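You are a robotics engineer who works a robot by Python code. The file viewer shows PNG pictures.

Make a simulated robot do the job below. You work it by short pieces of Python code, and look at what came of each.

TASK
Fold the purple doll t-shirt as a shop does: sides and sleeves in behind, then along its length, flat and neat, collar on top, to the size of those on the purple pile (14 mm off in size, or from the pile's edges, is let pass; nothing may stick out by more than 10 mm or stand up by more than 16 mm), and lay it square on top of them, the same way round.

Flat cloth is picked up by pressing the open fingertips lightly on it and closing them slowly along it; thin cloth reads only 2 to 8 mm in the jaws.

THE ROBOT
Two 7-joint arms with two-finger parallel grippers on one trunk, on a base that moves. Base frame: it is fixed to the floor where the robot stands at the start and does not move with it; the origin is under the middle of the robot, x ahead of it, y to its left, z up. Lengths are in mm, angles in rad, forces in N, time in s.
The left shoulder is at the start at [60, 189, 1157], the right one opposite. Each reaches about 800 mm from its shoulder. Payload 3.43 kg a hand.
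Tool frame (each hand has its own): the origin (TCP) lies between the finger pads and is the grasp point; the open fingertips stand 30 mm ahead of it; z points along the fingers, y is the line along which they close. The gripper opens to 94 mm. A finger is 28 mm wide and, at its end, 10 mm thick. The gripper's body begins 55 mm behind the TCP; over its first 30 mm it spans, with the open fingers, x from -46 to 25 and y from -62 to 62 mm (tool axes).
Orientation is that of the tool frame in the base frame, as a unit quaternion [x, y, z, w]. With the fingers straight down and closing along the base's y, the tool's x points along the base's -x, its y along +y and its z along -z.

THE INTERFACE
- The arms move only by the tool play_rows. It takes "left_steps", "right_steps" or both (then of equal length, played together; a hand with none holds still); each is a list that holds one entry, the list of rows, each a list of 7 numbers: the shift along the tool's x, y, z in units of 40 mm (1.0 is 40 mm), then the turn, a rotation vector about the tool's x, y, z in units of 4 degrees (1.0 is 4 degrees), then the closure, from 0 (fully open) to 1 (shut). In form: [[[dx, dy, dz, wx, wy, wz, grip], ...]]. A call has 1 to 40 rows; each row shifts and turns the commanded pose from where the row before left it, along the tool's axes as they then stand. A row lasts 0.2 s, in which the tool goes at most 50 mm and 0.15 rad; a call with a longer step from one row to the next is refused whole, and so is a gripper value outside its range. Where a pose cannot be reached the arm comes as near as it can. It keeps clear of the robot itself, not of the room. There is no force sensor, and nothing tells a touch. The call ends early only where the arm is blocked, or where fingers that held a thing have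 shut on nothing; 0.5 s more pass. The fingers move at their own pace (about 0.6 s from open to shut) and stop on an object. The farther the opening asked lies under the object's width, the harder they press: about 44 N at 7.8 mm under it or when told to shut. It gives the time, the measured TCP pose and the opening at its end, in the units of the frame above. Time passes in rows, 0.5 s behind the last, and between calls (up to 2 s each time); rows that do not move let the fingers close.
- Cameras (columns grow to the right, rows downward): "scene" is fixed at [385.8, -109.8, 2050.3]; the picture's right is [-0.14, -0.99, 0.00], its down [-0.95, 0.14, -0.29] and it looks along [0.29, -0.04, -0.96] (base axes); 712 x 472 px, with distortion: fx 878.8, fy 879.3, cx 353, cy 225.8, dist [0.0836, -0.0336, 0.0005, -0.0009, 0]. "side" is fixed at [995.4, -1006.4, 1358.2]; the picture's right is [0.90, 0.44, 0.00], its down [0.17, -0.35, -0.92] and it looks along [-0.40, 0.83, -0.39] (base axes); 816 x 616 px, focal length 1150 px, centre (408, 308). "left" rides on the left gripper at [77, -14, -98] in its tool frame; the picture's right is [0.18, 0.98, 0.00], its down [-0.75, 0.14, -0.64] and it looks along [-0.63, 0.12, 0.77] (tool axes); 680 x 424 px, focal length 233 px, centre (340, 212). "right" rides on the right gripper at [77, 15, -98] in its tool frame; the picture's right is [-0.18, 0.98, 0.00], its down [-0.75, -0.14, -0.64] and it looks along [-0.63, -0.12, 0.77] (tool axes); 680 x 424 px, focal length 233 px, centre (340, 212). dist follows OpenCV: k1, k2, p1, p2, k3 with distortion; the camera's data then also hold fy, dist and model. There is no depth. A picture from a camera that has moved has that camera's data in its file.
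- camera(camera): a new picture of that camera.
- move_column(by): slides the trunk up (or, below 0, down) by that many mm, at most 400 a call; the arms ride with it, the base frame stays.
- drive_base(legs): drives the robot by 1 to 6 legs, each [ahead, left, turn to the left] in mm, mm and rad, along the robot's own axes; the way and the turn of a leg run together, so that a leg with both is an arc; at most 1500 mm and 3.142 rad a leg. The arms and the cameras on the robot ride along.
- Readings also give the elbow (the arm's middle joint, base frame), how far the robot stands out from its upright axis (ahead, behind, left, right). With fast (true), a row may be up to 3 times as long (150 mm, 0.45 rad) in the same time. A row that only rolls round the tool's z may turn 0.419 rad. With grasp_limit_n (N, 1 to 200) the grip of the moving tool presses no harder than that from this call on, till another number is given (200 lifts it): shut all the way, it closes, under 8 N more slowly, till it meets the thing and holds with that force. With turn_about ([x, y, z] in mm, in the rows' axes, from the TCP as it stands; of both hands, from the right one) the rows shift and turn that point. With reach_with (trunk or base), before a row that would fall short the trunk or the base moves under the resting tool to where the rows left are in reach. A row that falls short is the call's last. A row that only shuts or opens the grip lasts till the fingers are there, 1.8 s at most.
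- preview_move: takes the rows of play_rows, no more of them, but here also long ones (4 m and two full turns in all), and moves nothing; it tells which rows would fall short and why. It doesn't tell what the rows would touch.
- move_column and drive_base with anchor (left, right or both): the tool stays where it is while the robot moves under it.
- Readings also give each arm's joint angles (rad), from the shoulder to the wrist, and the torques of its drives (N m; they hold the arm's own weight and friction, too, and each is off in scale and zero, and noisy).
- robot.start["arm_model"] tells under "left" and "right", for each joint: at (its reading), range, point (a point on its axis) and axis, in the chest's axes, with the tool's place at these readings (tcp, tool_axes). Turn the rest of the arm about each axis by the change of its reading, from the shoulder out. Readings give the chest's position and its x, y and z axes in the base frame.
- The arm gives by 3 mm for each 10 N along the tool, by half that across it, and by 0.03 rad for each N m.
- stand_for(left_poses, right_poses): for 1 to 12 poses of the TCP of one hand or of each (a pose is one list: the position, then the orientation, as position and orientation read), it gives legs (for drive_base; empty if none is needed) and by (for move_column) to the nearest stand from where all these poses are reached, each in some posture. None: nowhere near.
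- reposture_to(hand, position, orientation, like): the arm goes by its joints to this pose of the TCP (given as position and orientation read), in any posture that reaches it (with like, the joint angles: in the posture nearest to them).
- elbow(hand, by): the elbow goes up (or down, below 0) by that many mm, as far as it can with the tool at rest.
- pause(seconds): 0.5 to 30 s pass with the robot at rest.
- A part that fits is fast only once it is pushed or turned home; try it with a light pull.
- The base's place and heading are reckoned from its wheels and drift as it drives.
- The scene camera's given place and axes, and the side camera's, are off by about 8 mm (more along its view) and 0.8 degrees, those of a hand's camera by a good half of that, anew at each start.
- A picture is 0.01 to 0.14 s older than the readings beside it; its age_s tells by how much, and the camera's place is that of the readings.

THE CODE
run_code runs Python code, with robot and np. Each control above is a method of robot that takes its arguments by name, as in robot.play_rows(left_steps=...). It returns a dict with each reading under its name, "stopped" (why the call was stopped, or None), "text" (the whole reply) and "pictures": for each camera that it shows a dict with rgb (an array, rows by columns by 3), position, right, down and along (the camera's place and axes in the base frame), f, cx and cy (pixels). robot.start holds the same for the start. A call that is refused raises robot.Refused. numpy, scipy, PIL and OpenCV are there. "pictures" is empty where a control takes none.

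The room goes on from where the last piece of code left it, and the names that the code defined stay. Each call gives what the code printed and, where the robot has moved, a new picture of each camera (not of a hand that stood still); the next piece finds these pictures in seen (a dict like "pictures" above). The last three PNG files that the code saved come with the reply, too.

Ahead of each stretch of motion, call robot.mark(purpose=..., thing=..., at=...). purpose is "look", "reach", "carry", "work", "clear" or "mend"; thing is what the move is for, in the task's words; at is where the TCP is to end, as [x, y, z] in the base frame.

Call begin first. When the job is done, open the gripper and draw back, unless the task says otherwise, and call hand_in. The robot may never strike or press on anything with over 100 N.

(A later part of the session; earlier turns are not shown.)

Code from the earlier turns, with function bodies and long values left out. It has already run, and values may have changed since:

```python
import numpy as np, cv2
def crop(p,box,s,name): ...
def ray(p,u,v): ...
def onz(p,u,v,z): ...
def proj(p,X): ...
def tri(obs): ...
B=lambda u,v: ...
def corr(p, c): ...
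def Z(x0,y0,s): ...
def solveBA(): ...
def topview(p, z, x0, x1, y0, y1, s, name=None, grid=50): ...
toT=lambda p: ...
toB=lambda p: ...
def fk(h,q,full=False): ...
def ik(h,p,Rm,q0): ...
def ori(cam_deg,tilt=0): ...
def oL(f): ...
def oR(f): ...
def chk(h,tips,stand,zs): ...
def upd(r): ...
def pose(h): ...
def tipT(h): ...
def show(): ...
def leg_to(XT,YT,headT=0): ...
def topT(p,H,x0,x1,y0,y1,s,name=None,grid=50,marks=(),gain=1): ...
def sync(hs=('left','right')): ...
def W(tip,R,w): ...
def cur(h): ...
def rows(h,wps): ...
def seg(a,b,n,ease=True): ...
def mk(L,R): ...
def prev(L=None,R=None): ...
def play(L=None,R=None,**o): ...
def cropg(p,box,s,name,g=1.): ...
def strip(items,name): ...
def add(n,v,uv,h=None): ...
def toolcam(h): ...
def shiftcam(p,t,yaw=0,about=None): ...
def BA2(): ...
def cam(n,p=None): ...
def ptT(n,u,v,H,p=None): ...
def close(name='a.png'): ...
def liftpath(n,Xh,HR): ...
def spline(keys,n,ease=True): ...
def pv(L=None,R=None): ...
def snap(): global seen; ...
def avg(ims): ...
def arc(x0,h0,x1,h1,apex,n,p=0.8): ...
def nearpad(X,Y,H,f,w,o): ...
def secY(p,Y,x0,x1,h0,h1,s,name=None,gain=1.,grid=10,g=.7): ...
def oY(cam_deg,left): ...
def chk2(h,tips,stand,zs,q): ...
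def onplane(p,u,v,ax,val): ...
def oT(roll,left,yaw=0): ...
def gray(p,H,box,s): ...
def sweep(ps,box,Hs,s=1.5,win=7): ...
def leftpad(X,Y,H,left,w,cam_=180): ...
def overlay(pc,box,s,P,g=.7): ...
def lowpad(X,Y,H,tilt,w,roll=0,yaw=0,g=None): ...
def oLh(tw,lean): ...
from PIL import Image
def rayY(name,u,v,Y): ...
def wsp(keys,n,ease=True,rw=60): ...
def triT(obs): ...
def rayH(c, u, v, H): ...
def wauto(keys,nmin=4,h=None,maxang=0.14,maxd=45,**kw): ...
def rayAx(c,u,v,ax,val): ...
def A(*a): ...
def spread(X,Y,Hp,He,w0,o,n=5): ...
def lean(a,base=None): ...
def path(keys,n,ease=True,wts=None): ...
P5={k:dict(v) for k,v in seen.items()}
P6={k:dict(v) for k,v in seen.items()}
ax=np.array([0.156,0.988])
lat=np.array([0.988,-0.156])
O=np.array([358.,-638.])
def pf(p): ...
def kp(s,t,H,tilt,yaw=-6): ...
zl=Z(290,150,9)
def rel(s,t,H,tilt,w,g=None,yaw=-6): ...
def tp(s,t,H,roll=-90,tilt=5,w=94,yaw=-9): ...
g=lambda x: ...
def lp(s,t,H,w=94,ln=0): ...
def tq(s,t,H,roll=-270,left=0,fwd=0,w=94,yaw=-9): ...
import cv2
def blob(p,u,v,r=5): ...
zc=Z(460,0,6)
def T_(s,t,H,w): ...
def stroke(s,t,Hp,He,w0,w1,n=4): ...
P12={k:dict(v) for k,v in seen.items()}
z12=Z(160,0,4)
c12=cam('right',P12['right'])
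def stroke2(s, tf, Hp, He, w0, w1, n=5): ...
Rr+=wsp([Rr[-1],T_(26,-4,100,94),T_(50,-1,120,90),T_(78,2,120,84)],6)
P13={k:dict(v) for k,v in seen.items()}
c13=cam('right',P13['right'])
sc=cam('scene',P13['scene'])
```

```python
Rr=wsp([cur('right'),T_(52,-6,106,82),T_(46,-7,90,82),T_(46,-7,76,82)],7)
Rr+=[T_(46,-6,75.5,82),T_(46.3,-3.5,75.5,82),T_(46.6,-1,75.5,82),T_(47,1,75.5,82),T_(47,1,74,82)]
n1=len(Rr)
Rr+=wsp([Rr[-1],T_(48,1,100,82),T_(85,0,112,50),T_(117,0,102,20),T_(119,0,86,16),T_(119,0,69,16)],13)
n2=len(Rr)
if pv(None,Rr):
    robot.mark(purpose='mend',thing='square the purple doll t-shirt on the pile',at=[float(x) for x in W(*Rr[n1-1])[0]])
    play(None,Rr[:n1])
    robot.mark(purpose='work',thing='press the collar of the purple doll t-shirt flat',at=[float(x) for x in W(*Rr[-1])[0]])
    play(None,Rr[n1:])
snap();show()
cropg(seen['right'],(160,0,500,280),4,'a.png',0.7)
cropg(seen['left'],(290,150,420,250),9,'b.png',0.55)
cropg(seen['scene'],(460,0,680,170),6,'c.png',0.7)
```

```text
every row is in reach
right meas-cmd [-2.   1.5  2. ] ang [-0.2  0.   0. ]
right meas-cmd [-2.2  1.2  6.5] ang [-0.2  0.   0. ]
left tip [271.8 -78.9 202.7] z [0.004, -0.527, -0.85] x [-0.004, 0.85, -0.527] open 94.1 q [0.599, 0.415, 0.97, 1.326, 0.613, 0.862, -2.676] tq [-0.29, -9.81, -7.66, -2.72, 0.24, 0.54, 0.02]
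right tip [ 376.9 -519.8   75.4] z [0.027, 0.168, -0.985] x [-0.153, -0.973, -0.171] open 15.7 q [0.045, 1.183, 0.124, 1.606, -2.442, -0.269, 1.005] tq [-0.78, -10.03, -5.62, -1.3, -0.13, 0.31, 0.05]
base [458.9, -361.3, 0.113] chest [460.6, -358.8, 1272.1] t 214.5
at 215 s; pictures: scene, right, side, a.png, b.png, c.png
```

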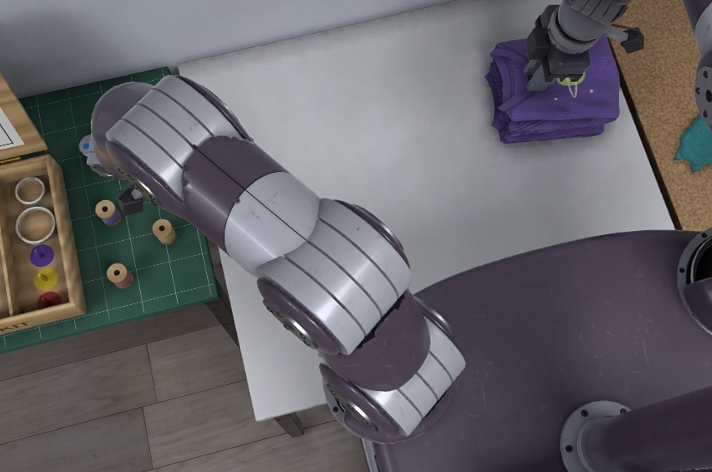

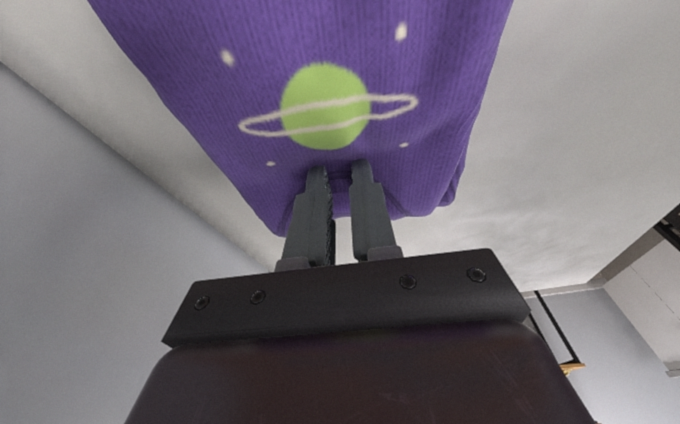

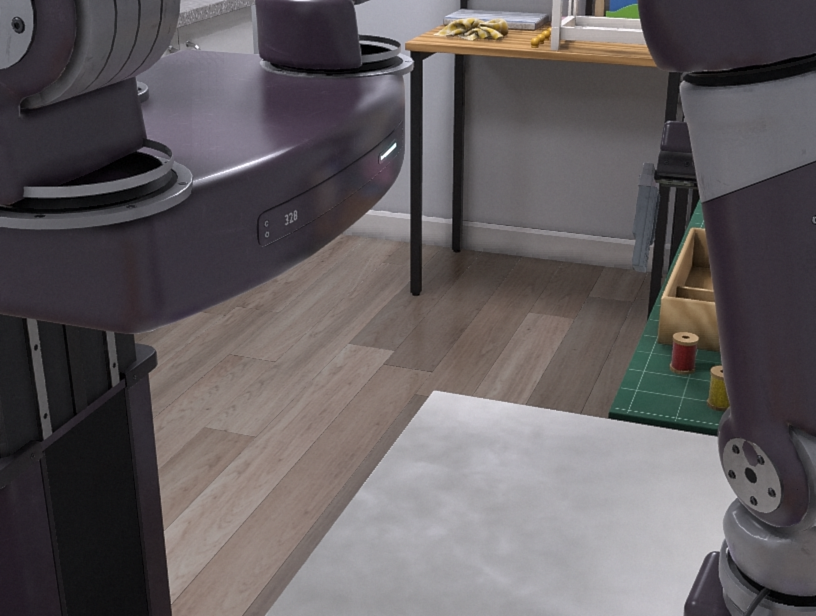

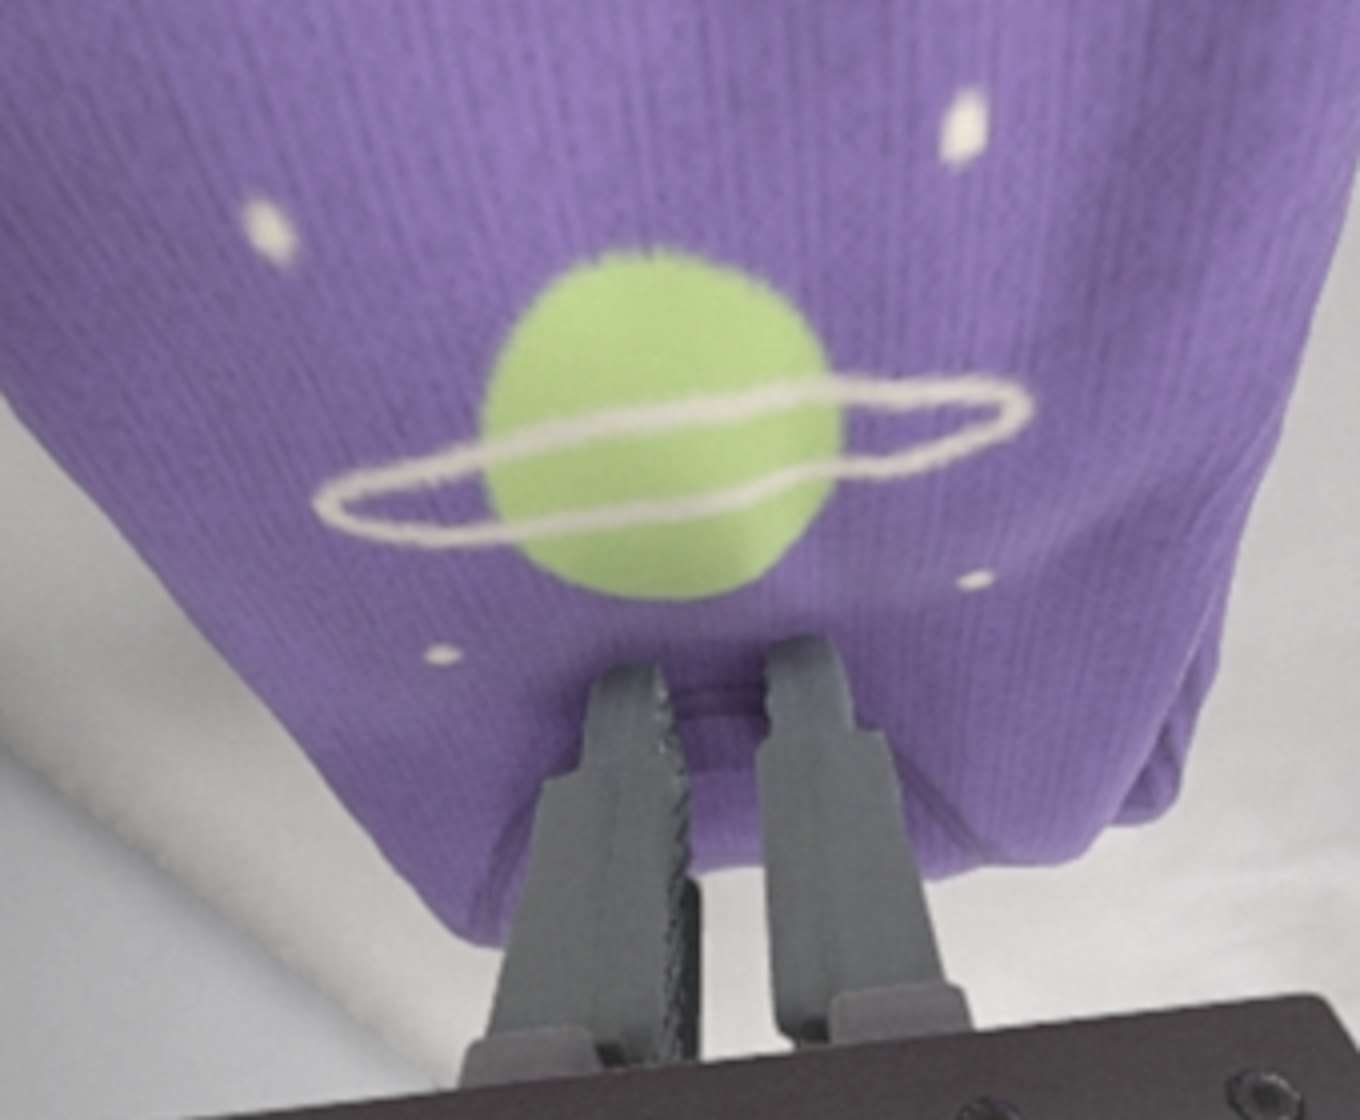

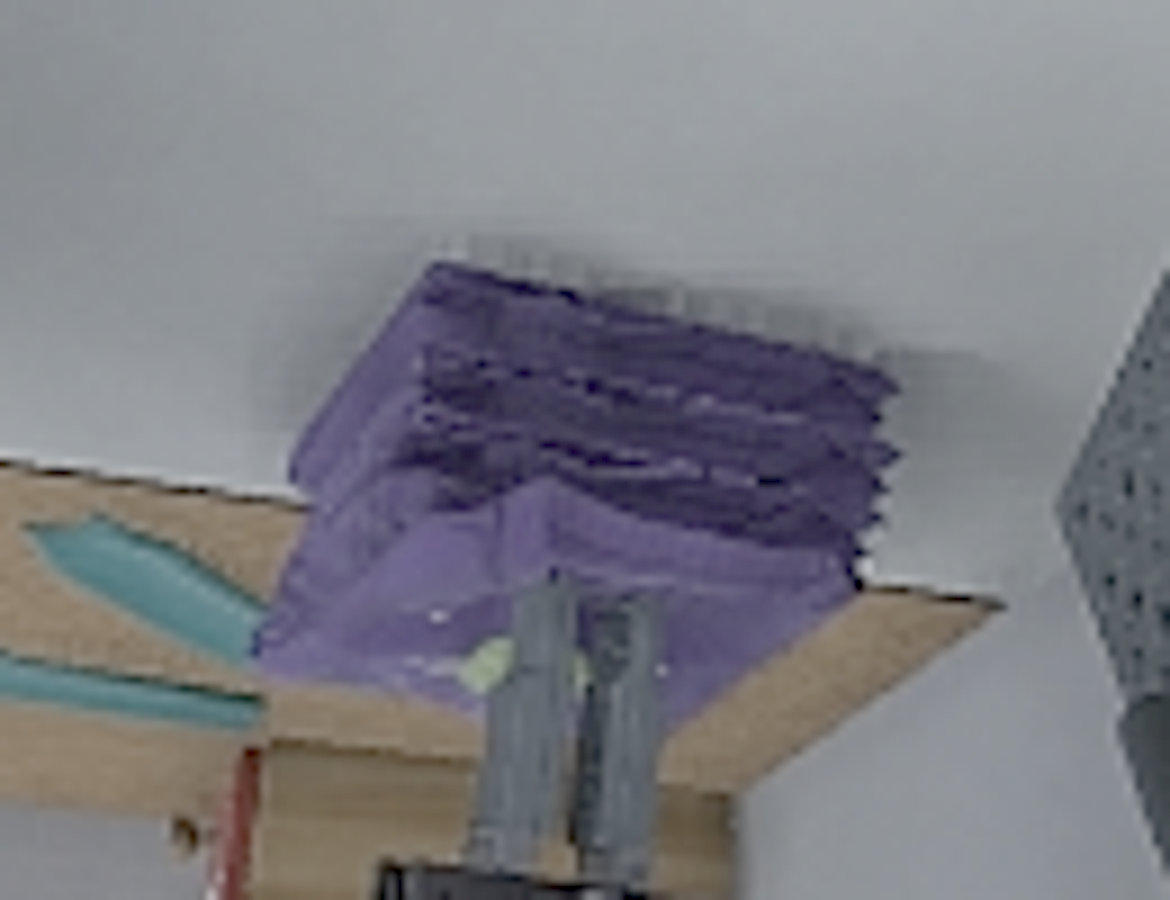

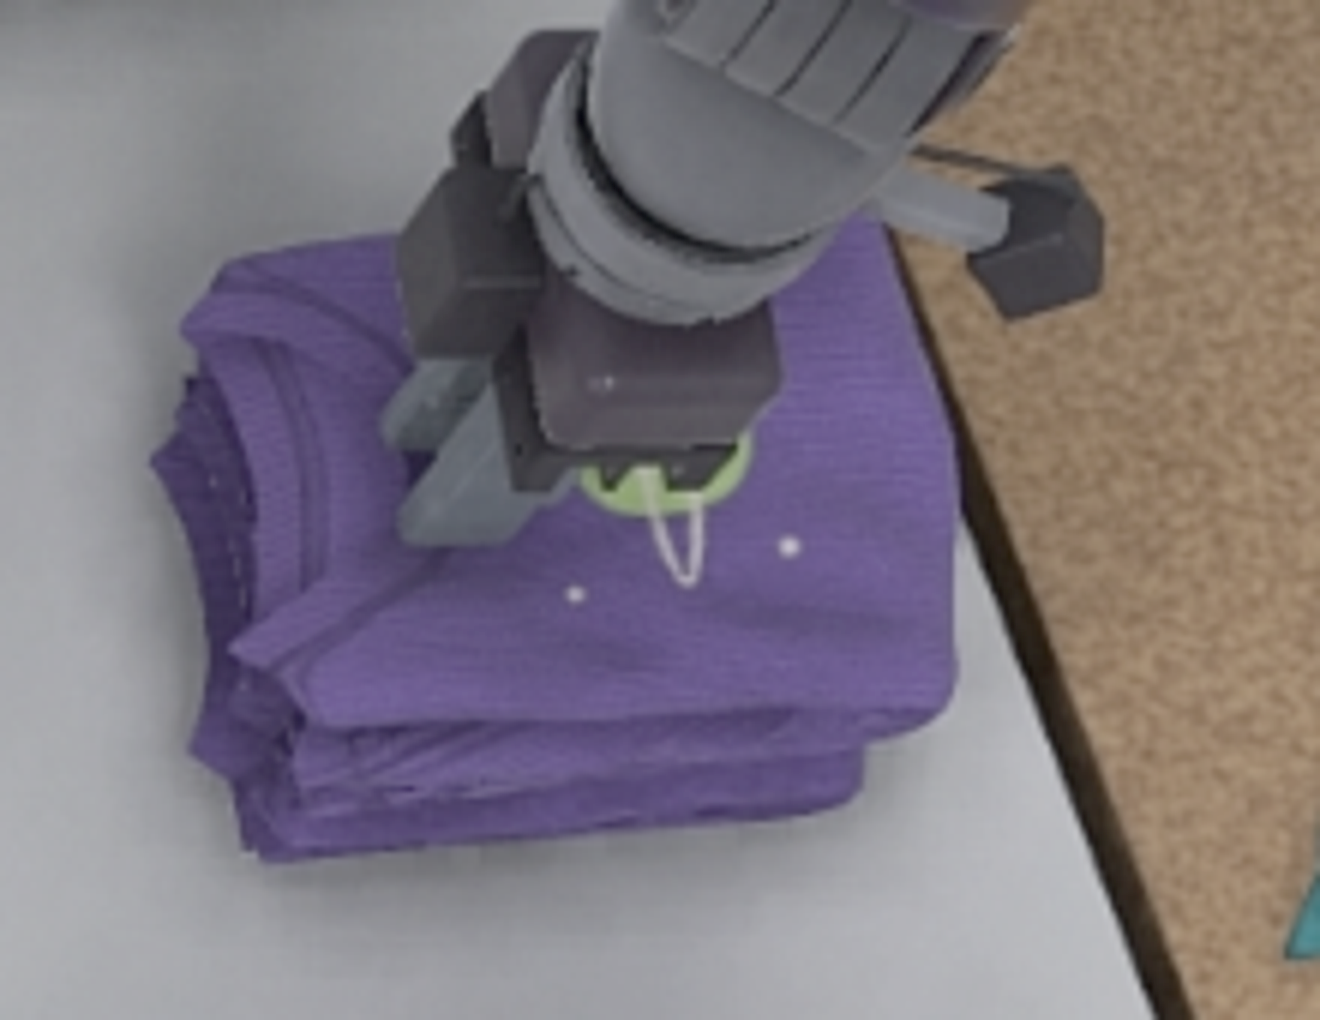

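```python
Rr=wsp([cur('right'),T_(119,0,92,16),T_(124,1,106,40),T_(131,2,100,70),T_(132,2,86,72),T_(132,2,72,72)],12)
n1=len(Rr)
Rr+=wsp([Rr[-1],T_(131,2,100,72),T_(112,2,130,86),T_(86,2,140,94)],8)
if pv(None,Rr):
    robot.mark(purpose='work',thing='press the collar of the purple doll t-shirt flat',at=[float(x) for x in W(*Rr[n1-1])[0]])
    play(None,Rr[:n1])
    robot.mark(purpose='clear',thing='purple doll t-shirt',at=[float(x) for x in W(*Rr[-1])[0]])
    play(None,Rr[n1:])
snap();show()
P14={k:dict(v) for k,v in seen.items()}
cropg(seen['right'],(160,0,500,280),4,'a.png',0.7)
cropg(seen['left'],(290,150,420,250),9,'b.png',0.55)
cropg(seen['scene'],(460,0,680,170),6,'c.png',0.7)
```

```text
every row is in reach
right meas-cmd [-2.1  1.1  3.5] ang [ 0.2  0.  -0. ]
right meas-cmd [-1.5  0.8  2.2] ang [ 0.2 -0.3 -0.1]
left tip [272.9 -79.7 203. ] z [0.002, -0.526, -0.85] x [-0.004, 0.85, -0.526] open 94.1 q [0.599, 0.414, 0.97, 1.328, 0.613, 0.862, -2.676] tq [0.09, -10.64, -7.54, -2.19, 0.31, 0.49, -0.02]
right tip [ 374.5 -552.9  142.2] z [0.032, 0.175, -0.984] x [-0.154, -0.972, -0.178] open 91.7 q [0.131, 1.0, 0.089, 1.758, -2.569, -0.335, 1.054] tq [-1.1, -14.17, -8.24, -1.82, -0.05, -0.14, 0.07]
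base [458.9, -361.3, 0.113] chest [462.5, -359.6, 1271.4] t 222.0
at 222 s; pictures: scene, right, side, a.png, b.png, c.png
```

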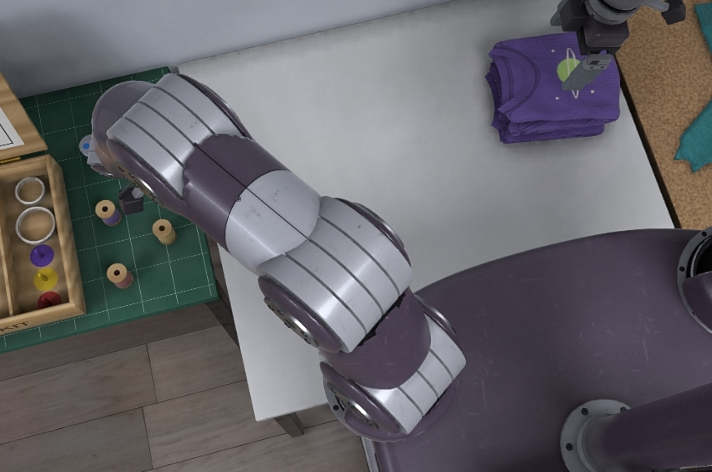

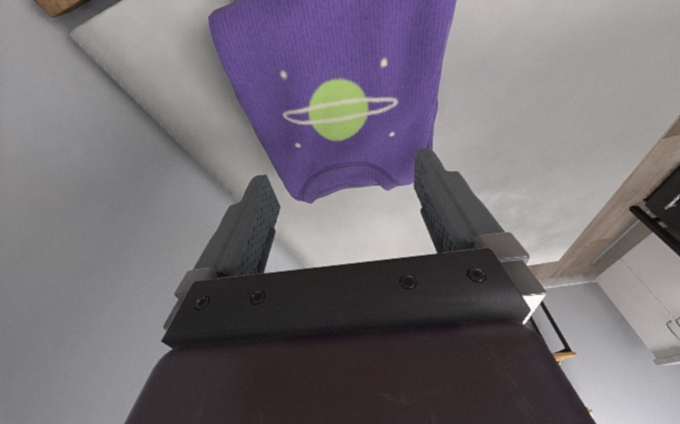

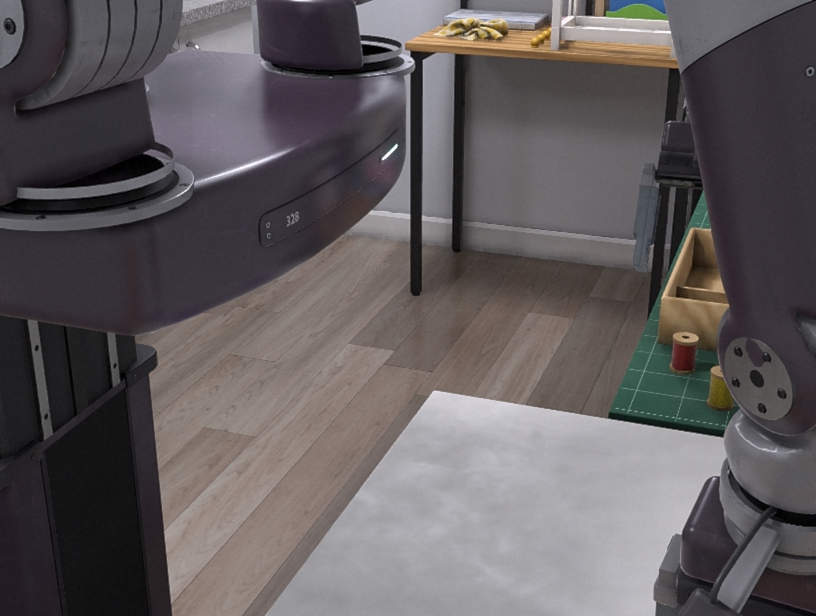

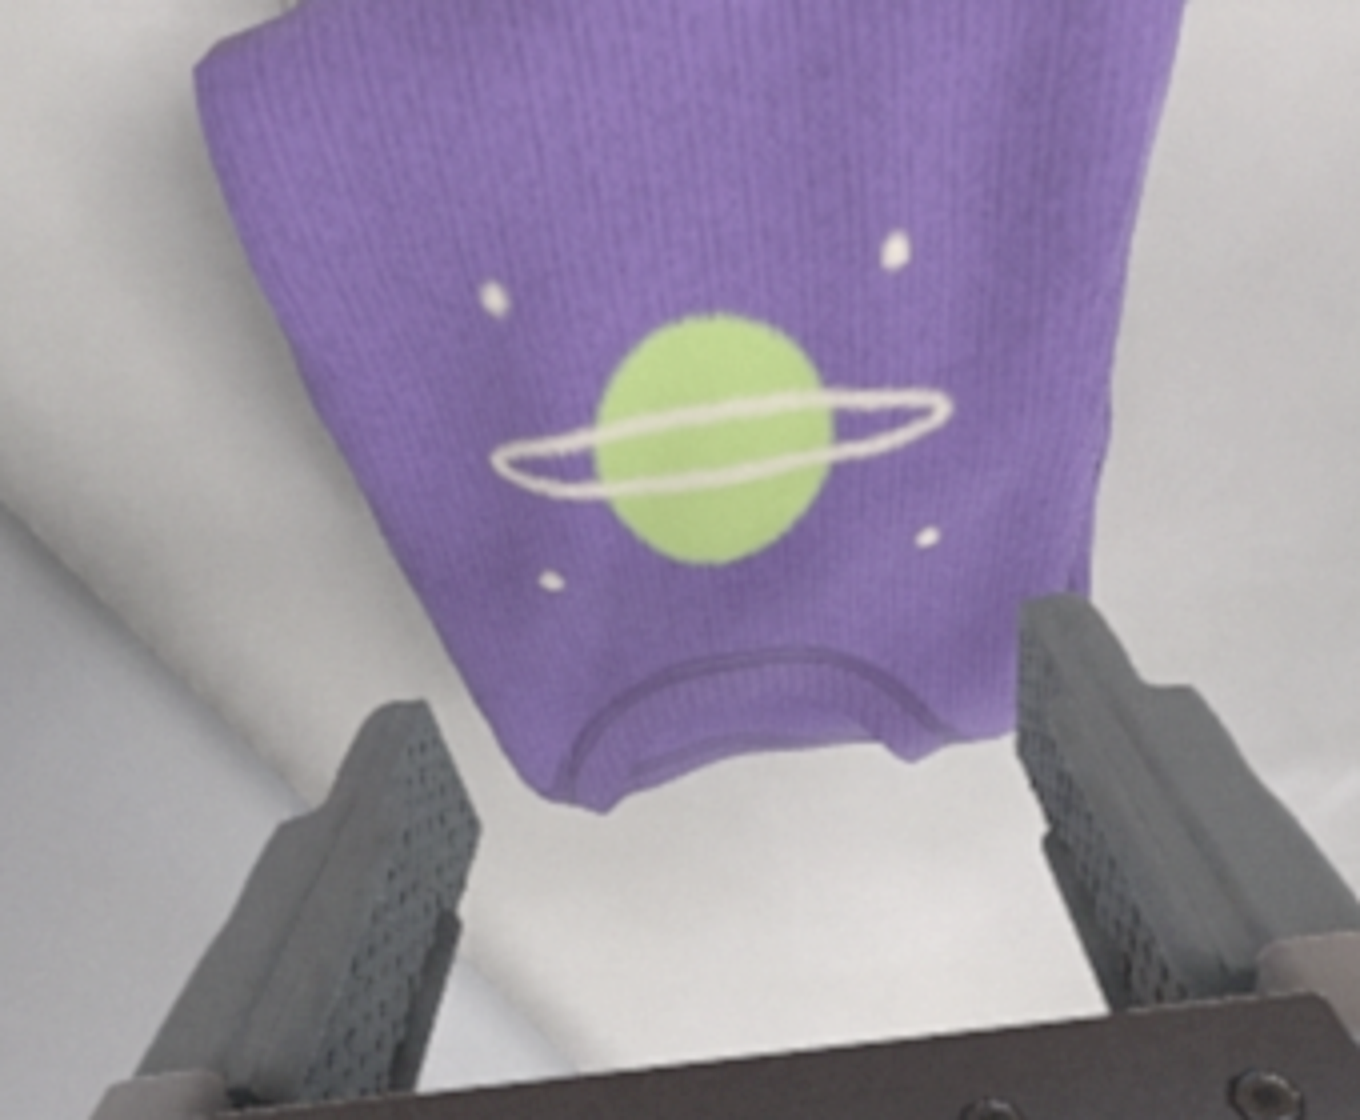

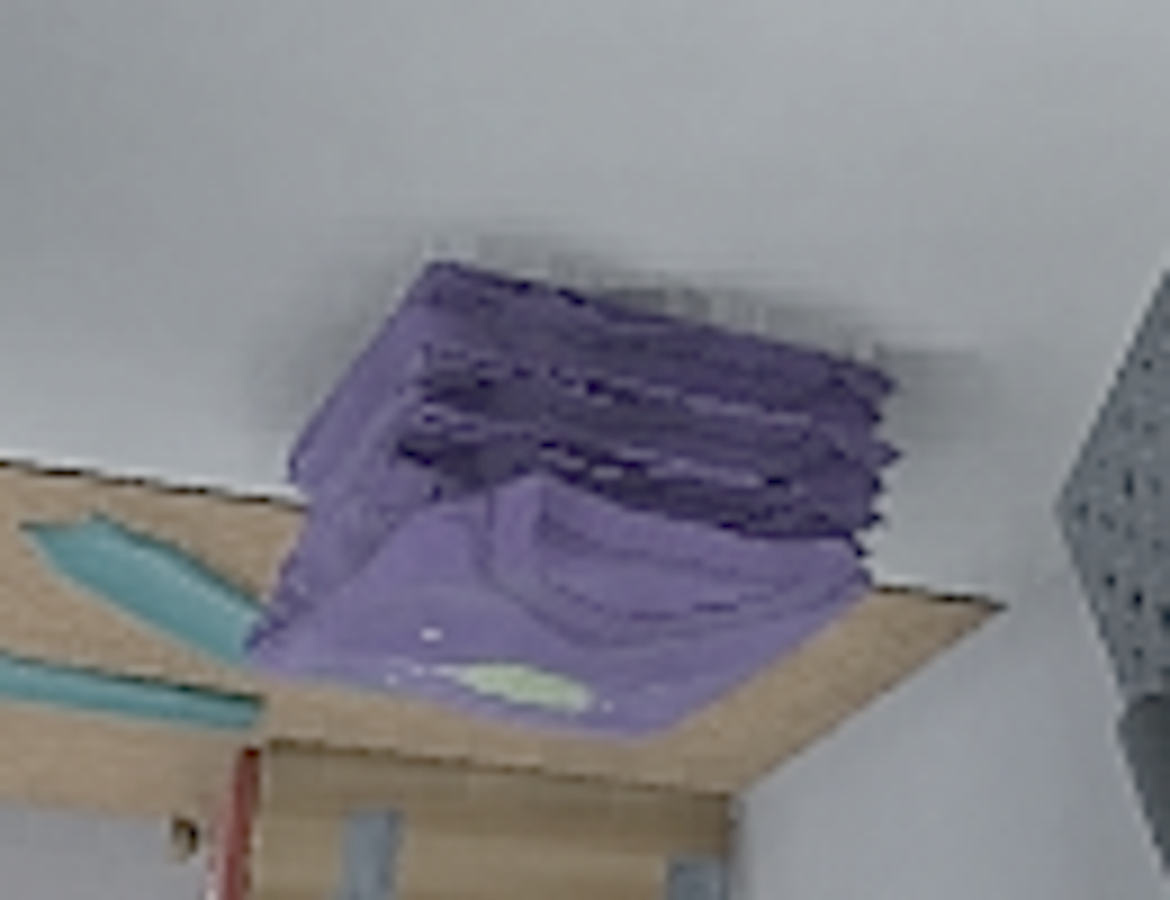

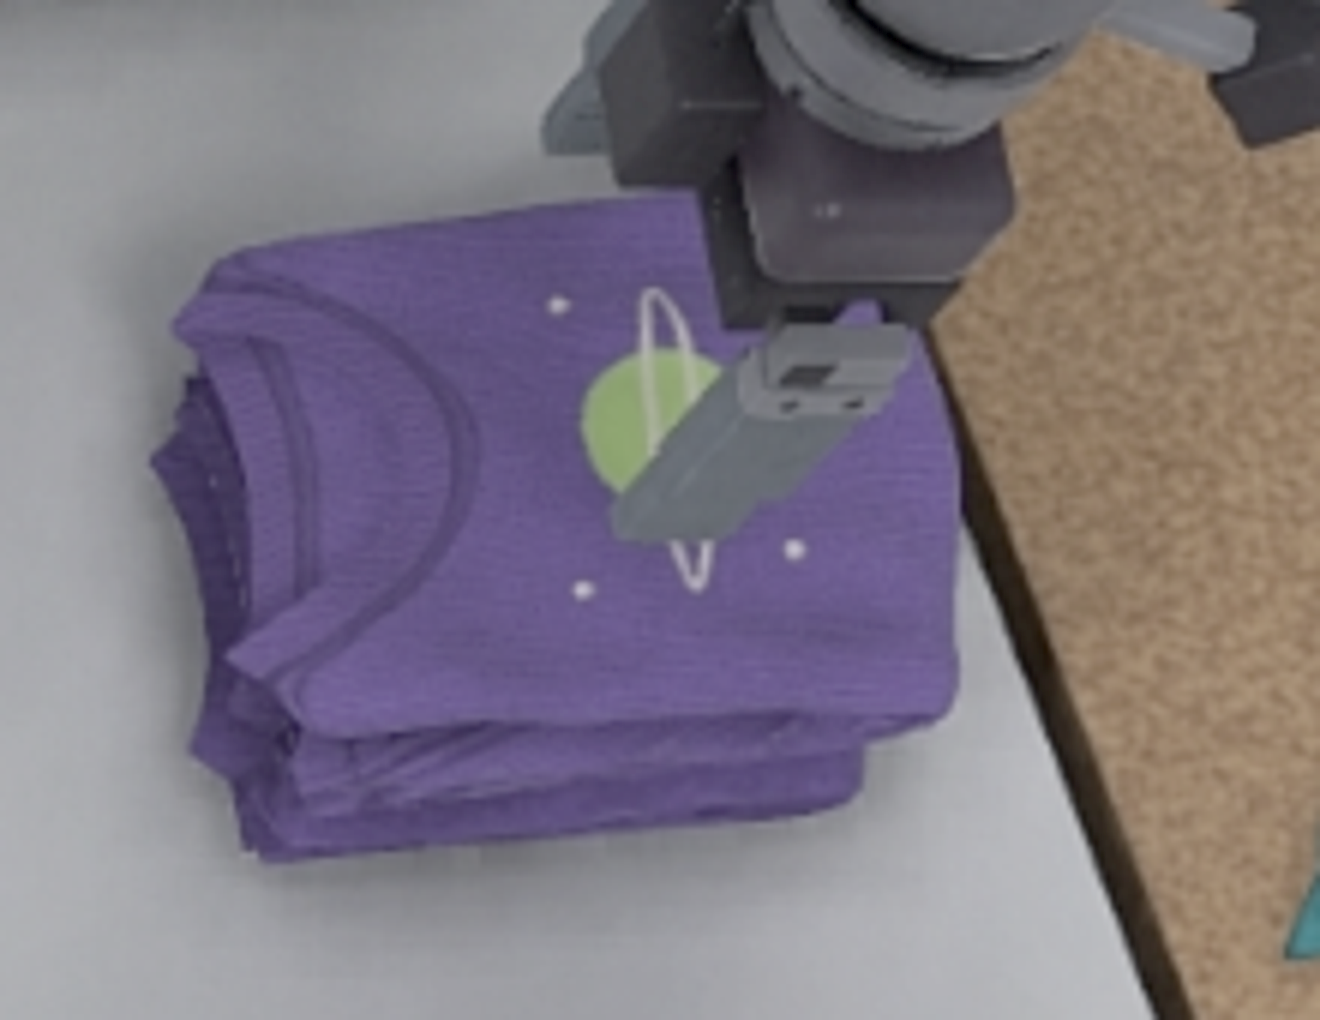

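```python
c14=cam('right',P14['right']); sc=cam('scene',P14['scene'])
for k,(a,c) in {'Nc':((927,537),(584,589)),'Fc':((551,580),(558,305)),'Nf':((895,250),(794,549))}.items():
    print(k,pf(triT([(c14,*blob(P14['right'],*z12(*a),5)),(sc,*blob(P14['scene'],*zc(*c),3))])))
for k,a,c in [('ringF',(494,461),(653,290)),('ringN',(950,406),(697,589)),('neck',(755,655),(470,440)),('neckin',(775,697),(420,460)),('backneck',(775,738),(310,480)),('tipF',(603,812),(173,327)),('tipN',(913,762),(228,657)),('shF',(545,798),(220,262))]:
    t=triT([(c14,*z12(*a)),(sc,*zc(*c))]); print(k,pf(t),t[1])
print('outline')
for a in [(195,72),(222,42),(295,5),(1185,2),(1135,220),(1110,420),(1090,590),(240,230),(315,405),(420,600),(510,760)]:
    print(a,[pf(rayH(c14,*z12(*a),H)).tolist() for H in (65,75,85)])
for nm,a,Hs in [('foldN',(940,718),(65,75)),('hemN',(305,808),(55,62)),('hem mid',(560,780),(58,65)),('shN',(320,735),(70,78)),('far',(440,217),(70,80)),('far2',(620,195),(70,80)),('nose',(960,490),(68,76))]:
    print(nm,[pf(rayH(sc,*zc(*a),H)).tolist() for H in Hs])
cl=cam('left');print(pf(toT(cl['position'])-[0,0,777]))
for a in [(250,662),(350,685),(450,710),(550,728),(640,735)]:
    print('Lsil',a,[pf(rayH(cl,*zl(*a),H)).tolist() for H in (85,90,95)])
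```

```text
Nc [ 96.1 -39.6  85.7]
Fc [90.1 37.4 87.3]
Nf [ 43.  -34.6  86.3]
ringF [64.9 40.8 83.9] [0.6, 0.6]
ringN [ 69.  -43.4  87.8] [0.3, 0.3]
neck [117.5   0.5  88.3] [1.2, 1.2]
neckin [130.7  -2.8  87.8] [0.6, 0.6]
backneck [155.3  -0.   75.6] [1.0, 1.0]
tipF [181.7  52.6  66.5] [1.1, 1.1]
tipN [181.  -39.   65.4] [1.1, 1.1]
shF [168.3  66.4  71.1] [0.3, 0.3]
outline
(195, 72) [[4.8, 70.3, 65.0], [3.8, 66.1, 75.0], [2.8, 61.8, 85.0]]
(222, 42) [[2.3, 64.1, 65.0], [1.4, 60.2, 75.0], [0.5, 56.3, 85.0]]
(295, 5) [[0.3, 51.0, 65.0], [-0.4, 47.8, 75.0], [-1.2, 44.5, 85.0]]
(1185, 2) [[24.4, -83.0, 65.0], [22.4, -79.2, 75.0], [20.4, -75.4, 85.0]]
(1135, 220) [[53.4, -80.0, 65.0], [49.9, -76.4, 75.0], [46.3, -72.7, 85.0]]
(1110, 420) [[90.0, -80.7, 65.0], [84.5, -77.0, 75.0], [79.0, -73.3, 85.0]]
(1090, 590) [[132.2, -81.7, 65.0], [124.5, -78.0, 75.0], [116.8, -74.2, 85.0]]
(240, 230) [[25.7, 75.5, 65.0], [23.6, 71.0, 75.0], [21.5, 66.4, 85.0]]
(315, 405) [[56.1, 77.8, 65.0], [52.4, 73.2, 75.0], [48.7, 68.6, 85.0]]
(420, 600) [[103.0, 76.5, 65.0], [96.9, 71.9, 75.0], [90.7, 67.4, 85.0]]
(510, 760) [[157.6, 73.9, 65.0], [148.5, 69.5, 75.0], [139.5, 65.1, 85.0]]
foldN [[4.8, -73.3, 65.0], [8.5, -77.4, 75.0]]
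hemN [[164.4, -77.8, 55.0], [166.0, -80.7, 62.0]]
hem mid [[100.3, -77.7, 58.0], [102.3, -80.6, 65.0]]
shN [[161.2, -64.8, 70.0], [163.2, -68.2, 78.0]]
far [[108.5, 75.5, 70.0], [111.4, 70.1, 80.0]]
far2 [[61.3, 77.3, 70.0], [64.6, 71.9, 80.0]]
nose [[-10.8, -13.0, 68.0], [-7.8, -16.8, 76.0]]
[ 664.1 -207.8  269.1]
Lsil (250, 662) [[-0.8, -76.8, 85.0], [17.3, -80.3, 90.0], [35.3, -83.9, 95.0]]
Lsil (350, 685) [[-7.8, -40.1, 85.0], [10.5, -44.7, 90.0], [28.7, -49.2, 95.0]]
Lsil (450, 710) [[-17.7, -0.8, 85.0], [0.8, -6.4, 90.0], [19.3, -12.1, 95.0]]
Lsil (550, 728) [[-18.7, 37.1, 85.0], [-0.2, 30.4, 90.0], [18.4, 23.8, 95.0]]
Lsil (640, 735) [[-7.3, 66.9, 85.0], [10.9, 59.5, 90.0], [29.2, 52.0, 95.0]]
at 222 s; pictures: none, as the robot has not moved
```

```python
cropg(P12['right'],(190,0,370,70),7,'a.png',0.6)
def topP(c,H,name,s0=-30,s1=210,t0=-100,t1=100,k=5,g=0.7):
    S,Tt=np.meshgrid(np.arange(s1,s0,-1/k),np.arange(t1,t0,-1/k))
    XY=O+S[...,None]*ax+Tt[...,None]*lat
    o0=np.array(toB([0,0,777+H]));ex=np.array(toB([1,0,777+H]))-o0;ey=np.array(toB([0,1,777+H]))-o0
    P=o0+XY[...,:1]*ex+XY[...,1:]*ey
    d=P-np.array(c['position']); x=d@np.array(c['right']);y=d@np.array(c['down']);z=d@np.array(c['along'])
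    x/=z;y/=z
    if c.get('dist') is not None and len(c['dist']):
        k1,k2,p1,p2,k3=c['dist'];r2=x*x+y*y;f=1+k1*r2+k2*r2*r2+k3*r2**3
        x,y=x*f+2*p1*x*y+p2*(r2+2*x*x),y*f+p1*(r2+2*y*y)+2*p2*x*y
    im=cv2.remap(c['rgb'],(c['cx']+c['f']*x).astype('f4'),(c['cy']+c.get('fy',c['f'])*y).astype('f4'),cv2.INTER_CUBIC)
    im=(255*(im/255.)**g).astype(np.uint8).copy()
    for s in range(int(np.ceil(s0/20))*20,s1,20):
        u=int((s1-s)*k);im[:,u:u+1]=(im[:,u:u+1]*0.6+np.array([100,100,0])).astype(np.uint8);cv2.putText(im,str(s),(u+2,12),0,0.4,(255,0,0))
    for t in range(int(np.ceil(t0/20))*20,t1,20):
        v=int((t1-t)*k);im[v:v+1]=(im[v:v+1]*0.6+np.array([100,100,0])).astype(np.uint8);cv2.putText(im,str(t),(2,v-2),0,0.4,(255,0,0))
    if name: Image.fromarray(im).save(name)
    return im
print(sc.keys()); print(ptT('scene',600,80,60),rayH(sc,600,80,60))
topP(cam('scene',P5['scene']),52,'b.png'); topP(cam('right',P6['right']),52,'c.png')
```

```text
dict_keys(['position', 'right', 'down', 'along', 'f', 'cx', 'cy', 'fy', 'dist', 'model', 'age_s', 'rgb'])
[ 355.  -618.7   60. ] [ 356.2 -622.    60. ]
at 222 s; pictures: a.png, b.png, c.png
```

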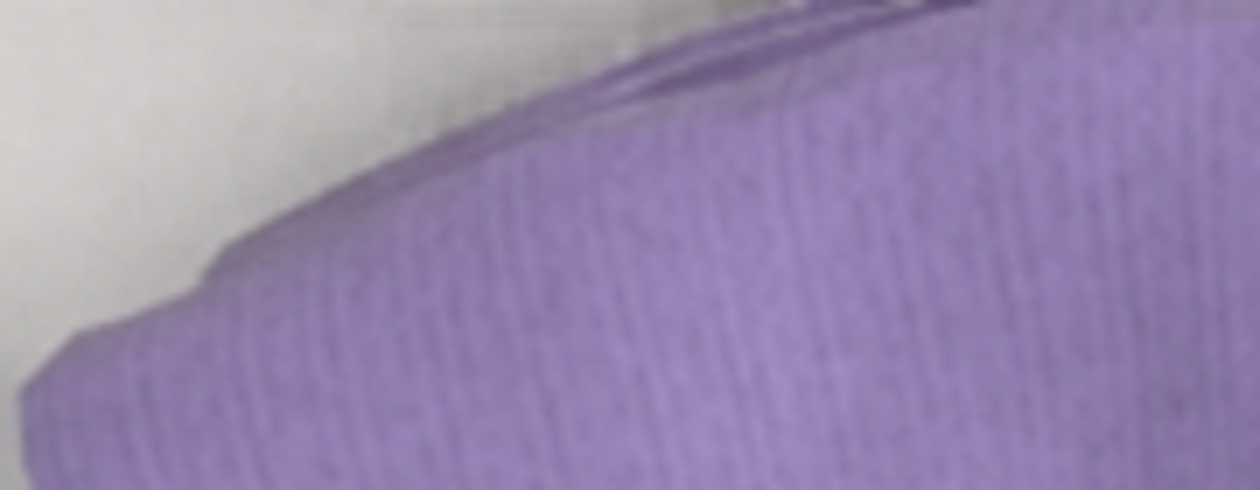

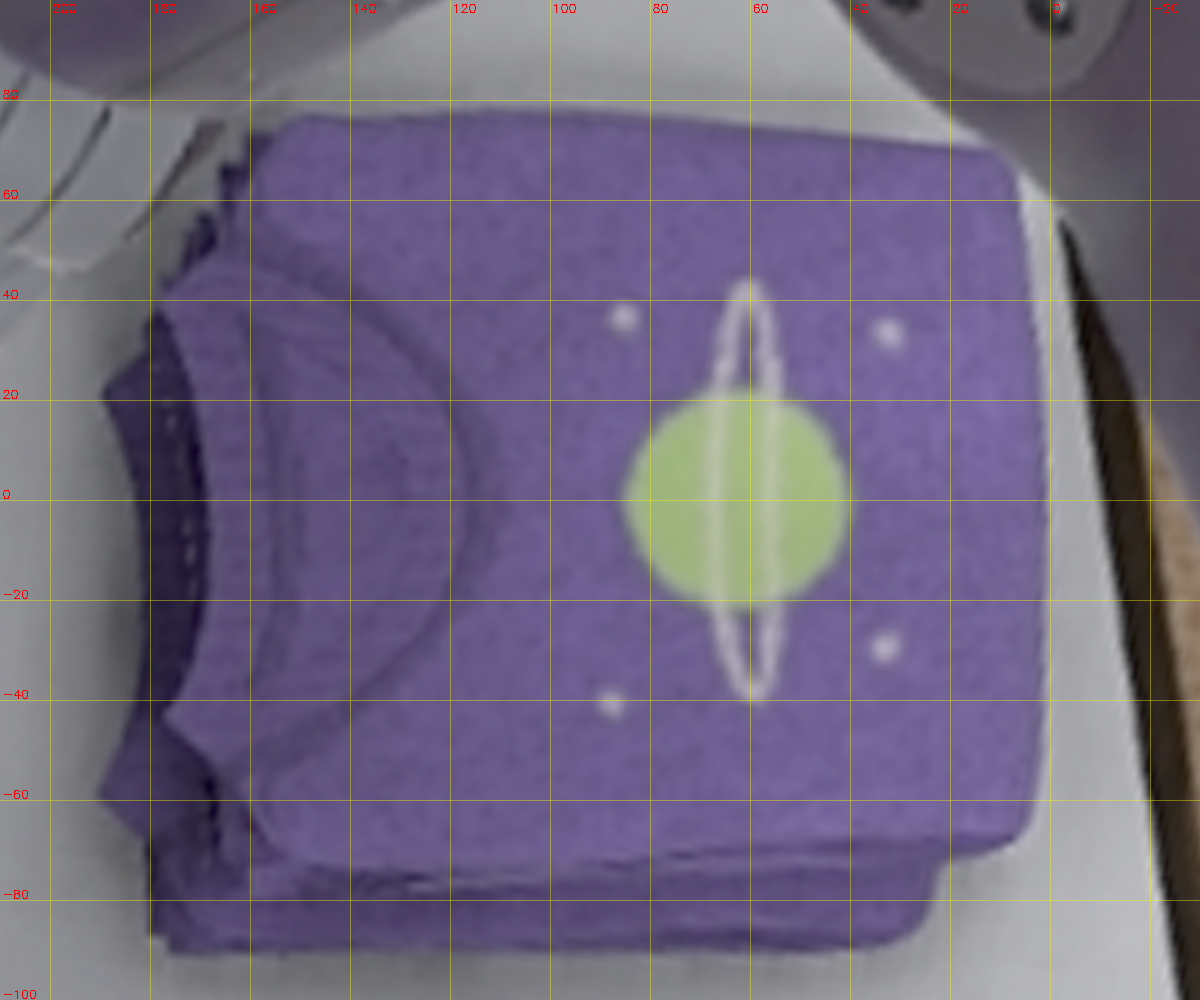

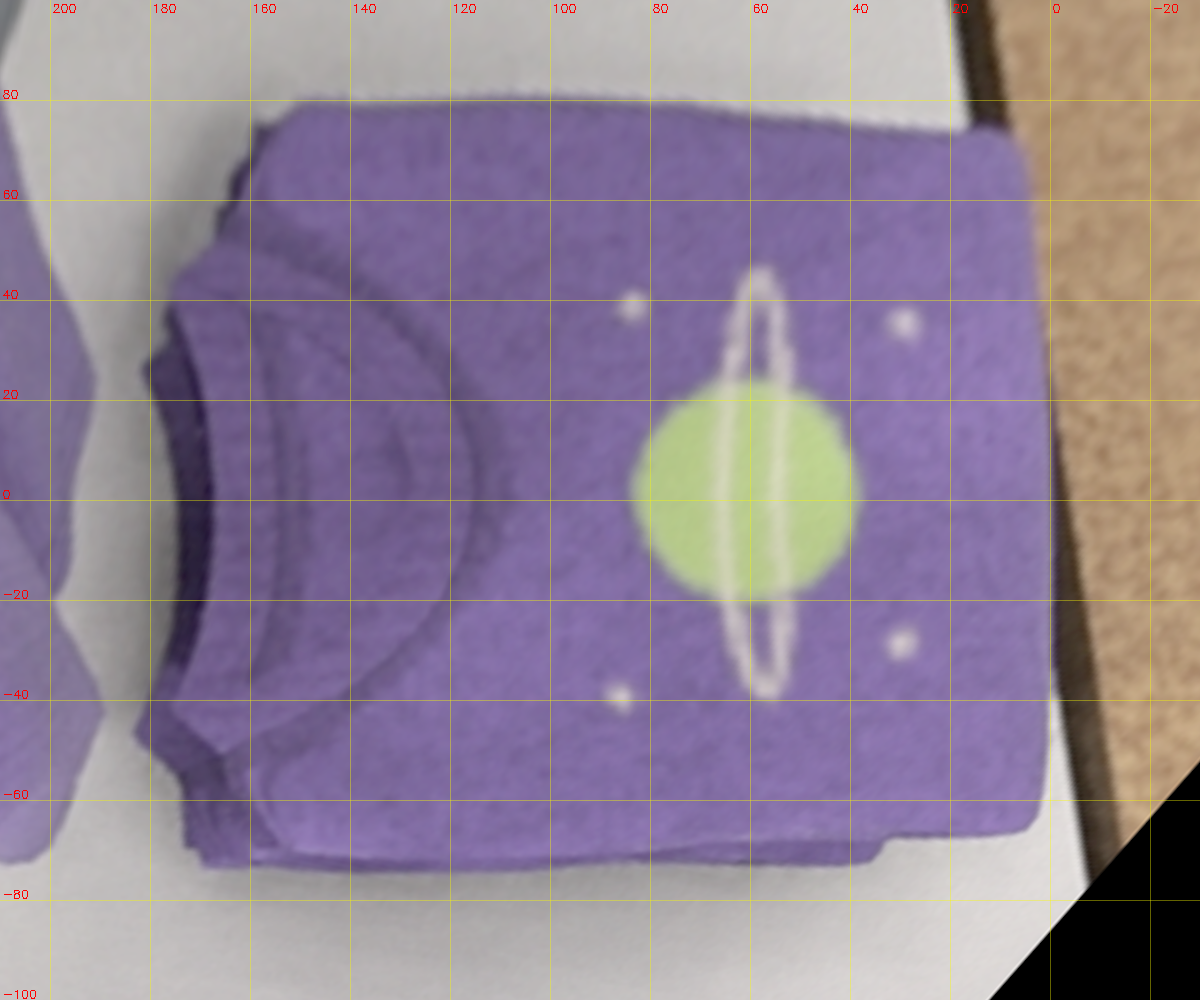

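```python
topP(cam('scene',P14['scene']),66,'a.png'); topP(cam('right',P14['right']),74,'b.png')
cropg(P14['scene'],(485,85,585,150),13,'c.png',0.55)
```

```text
at 222 s; pictures: a.png, b.png, c.png
```

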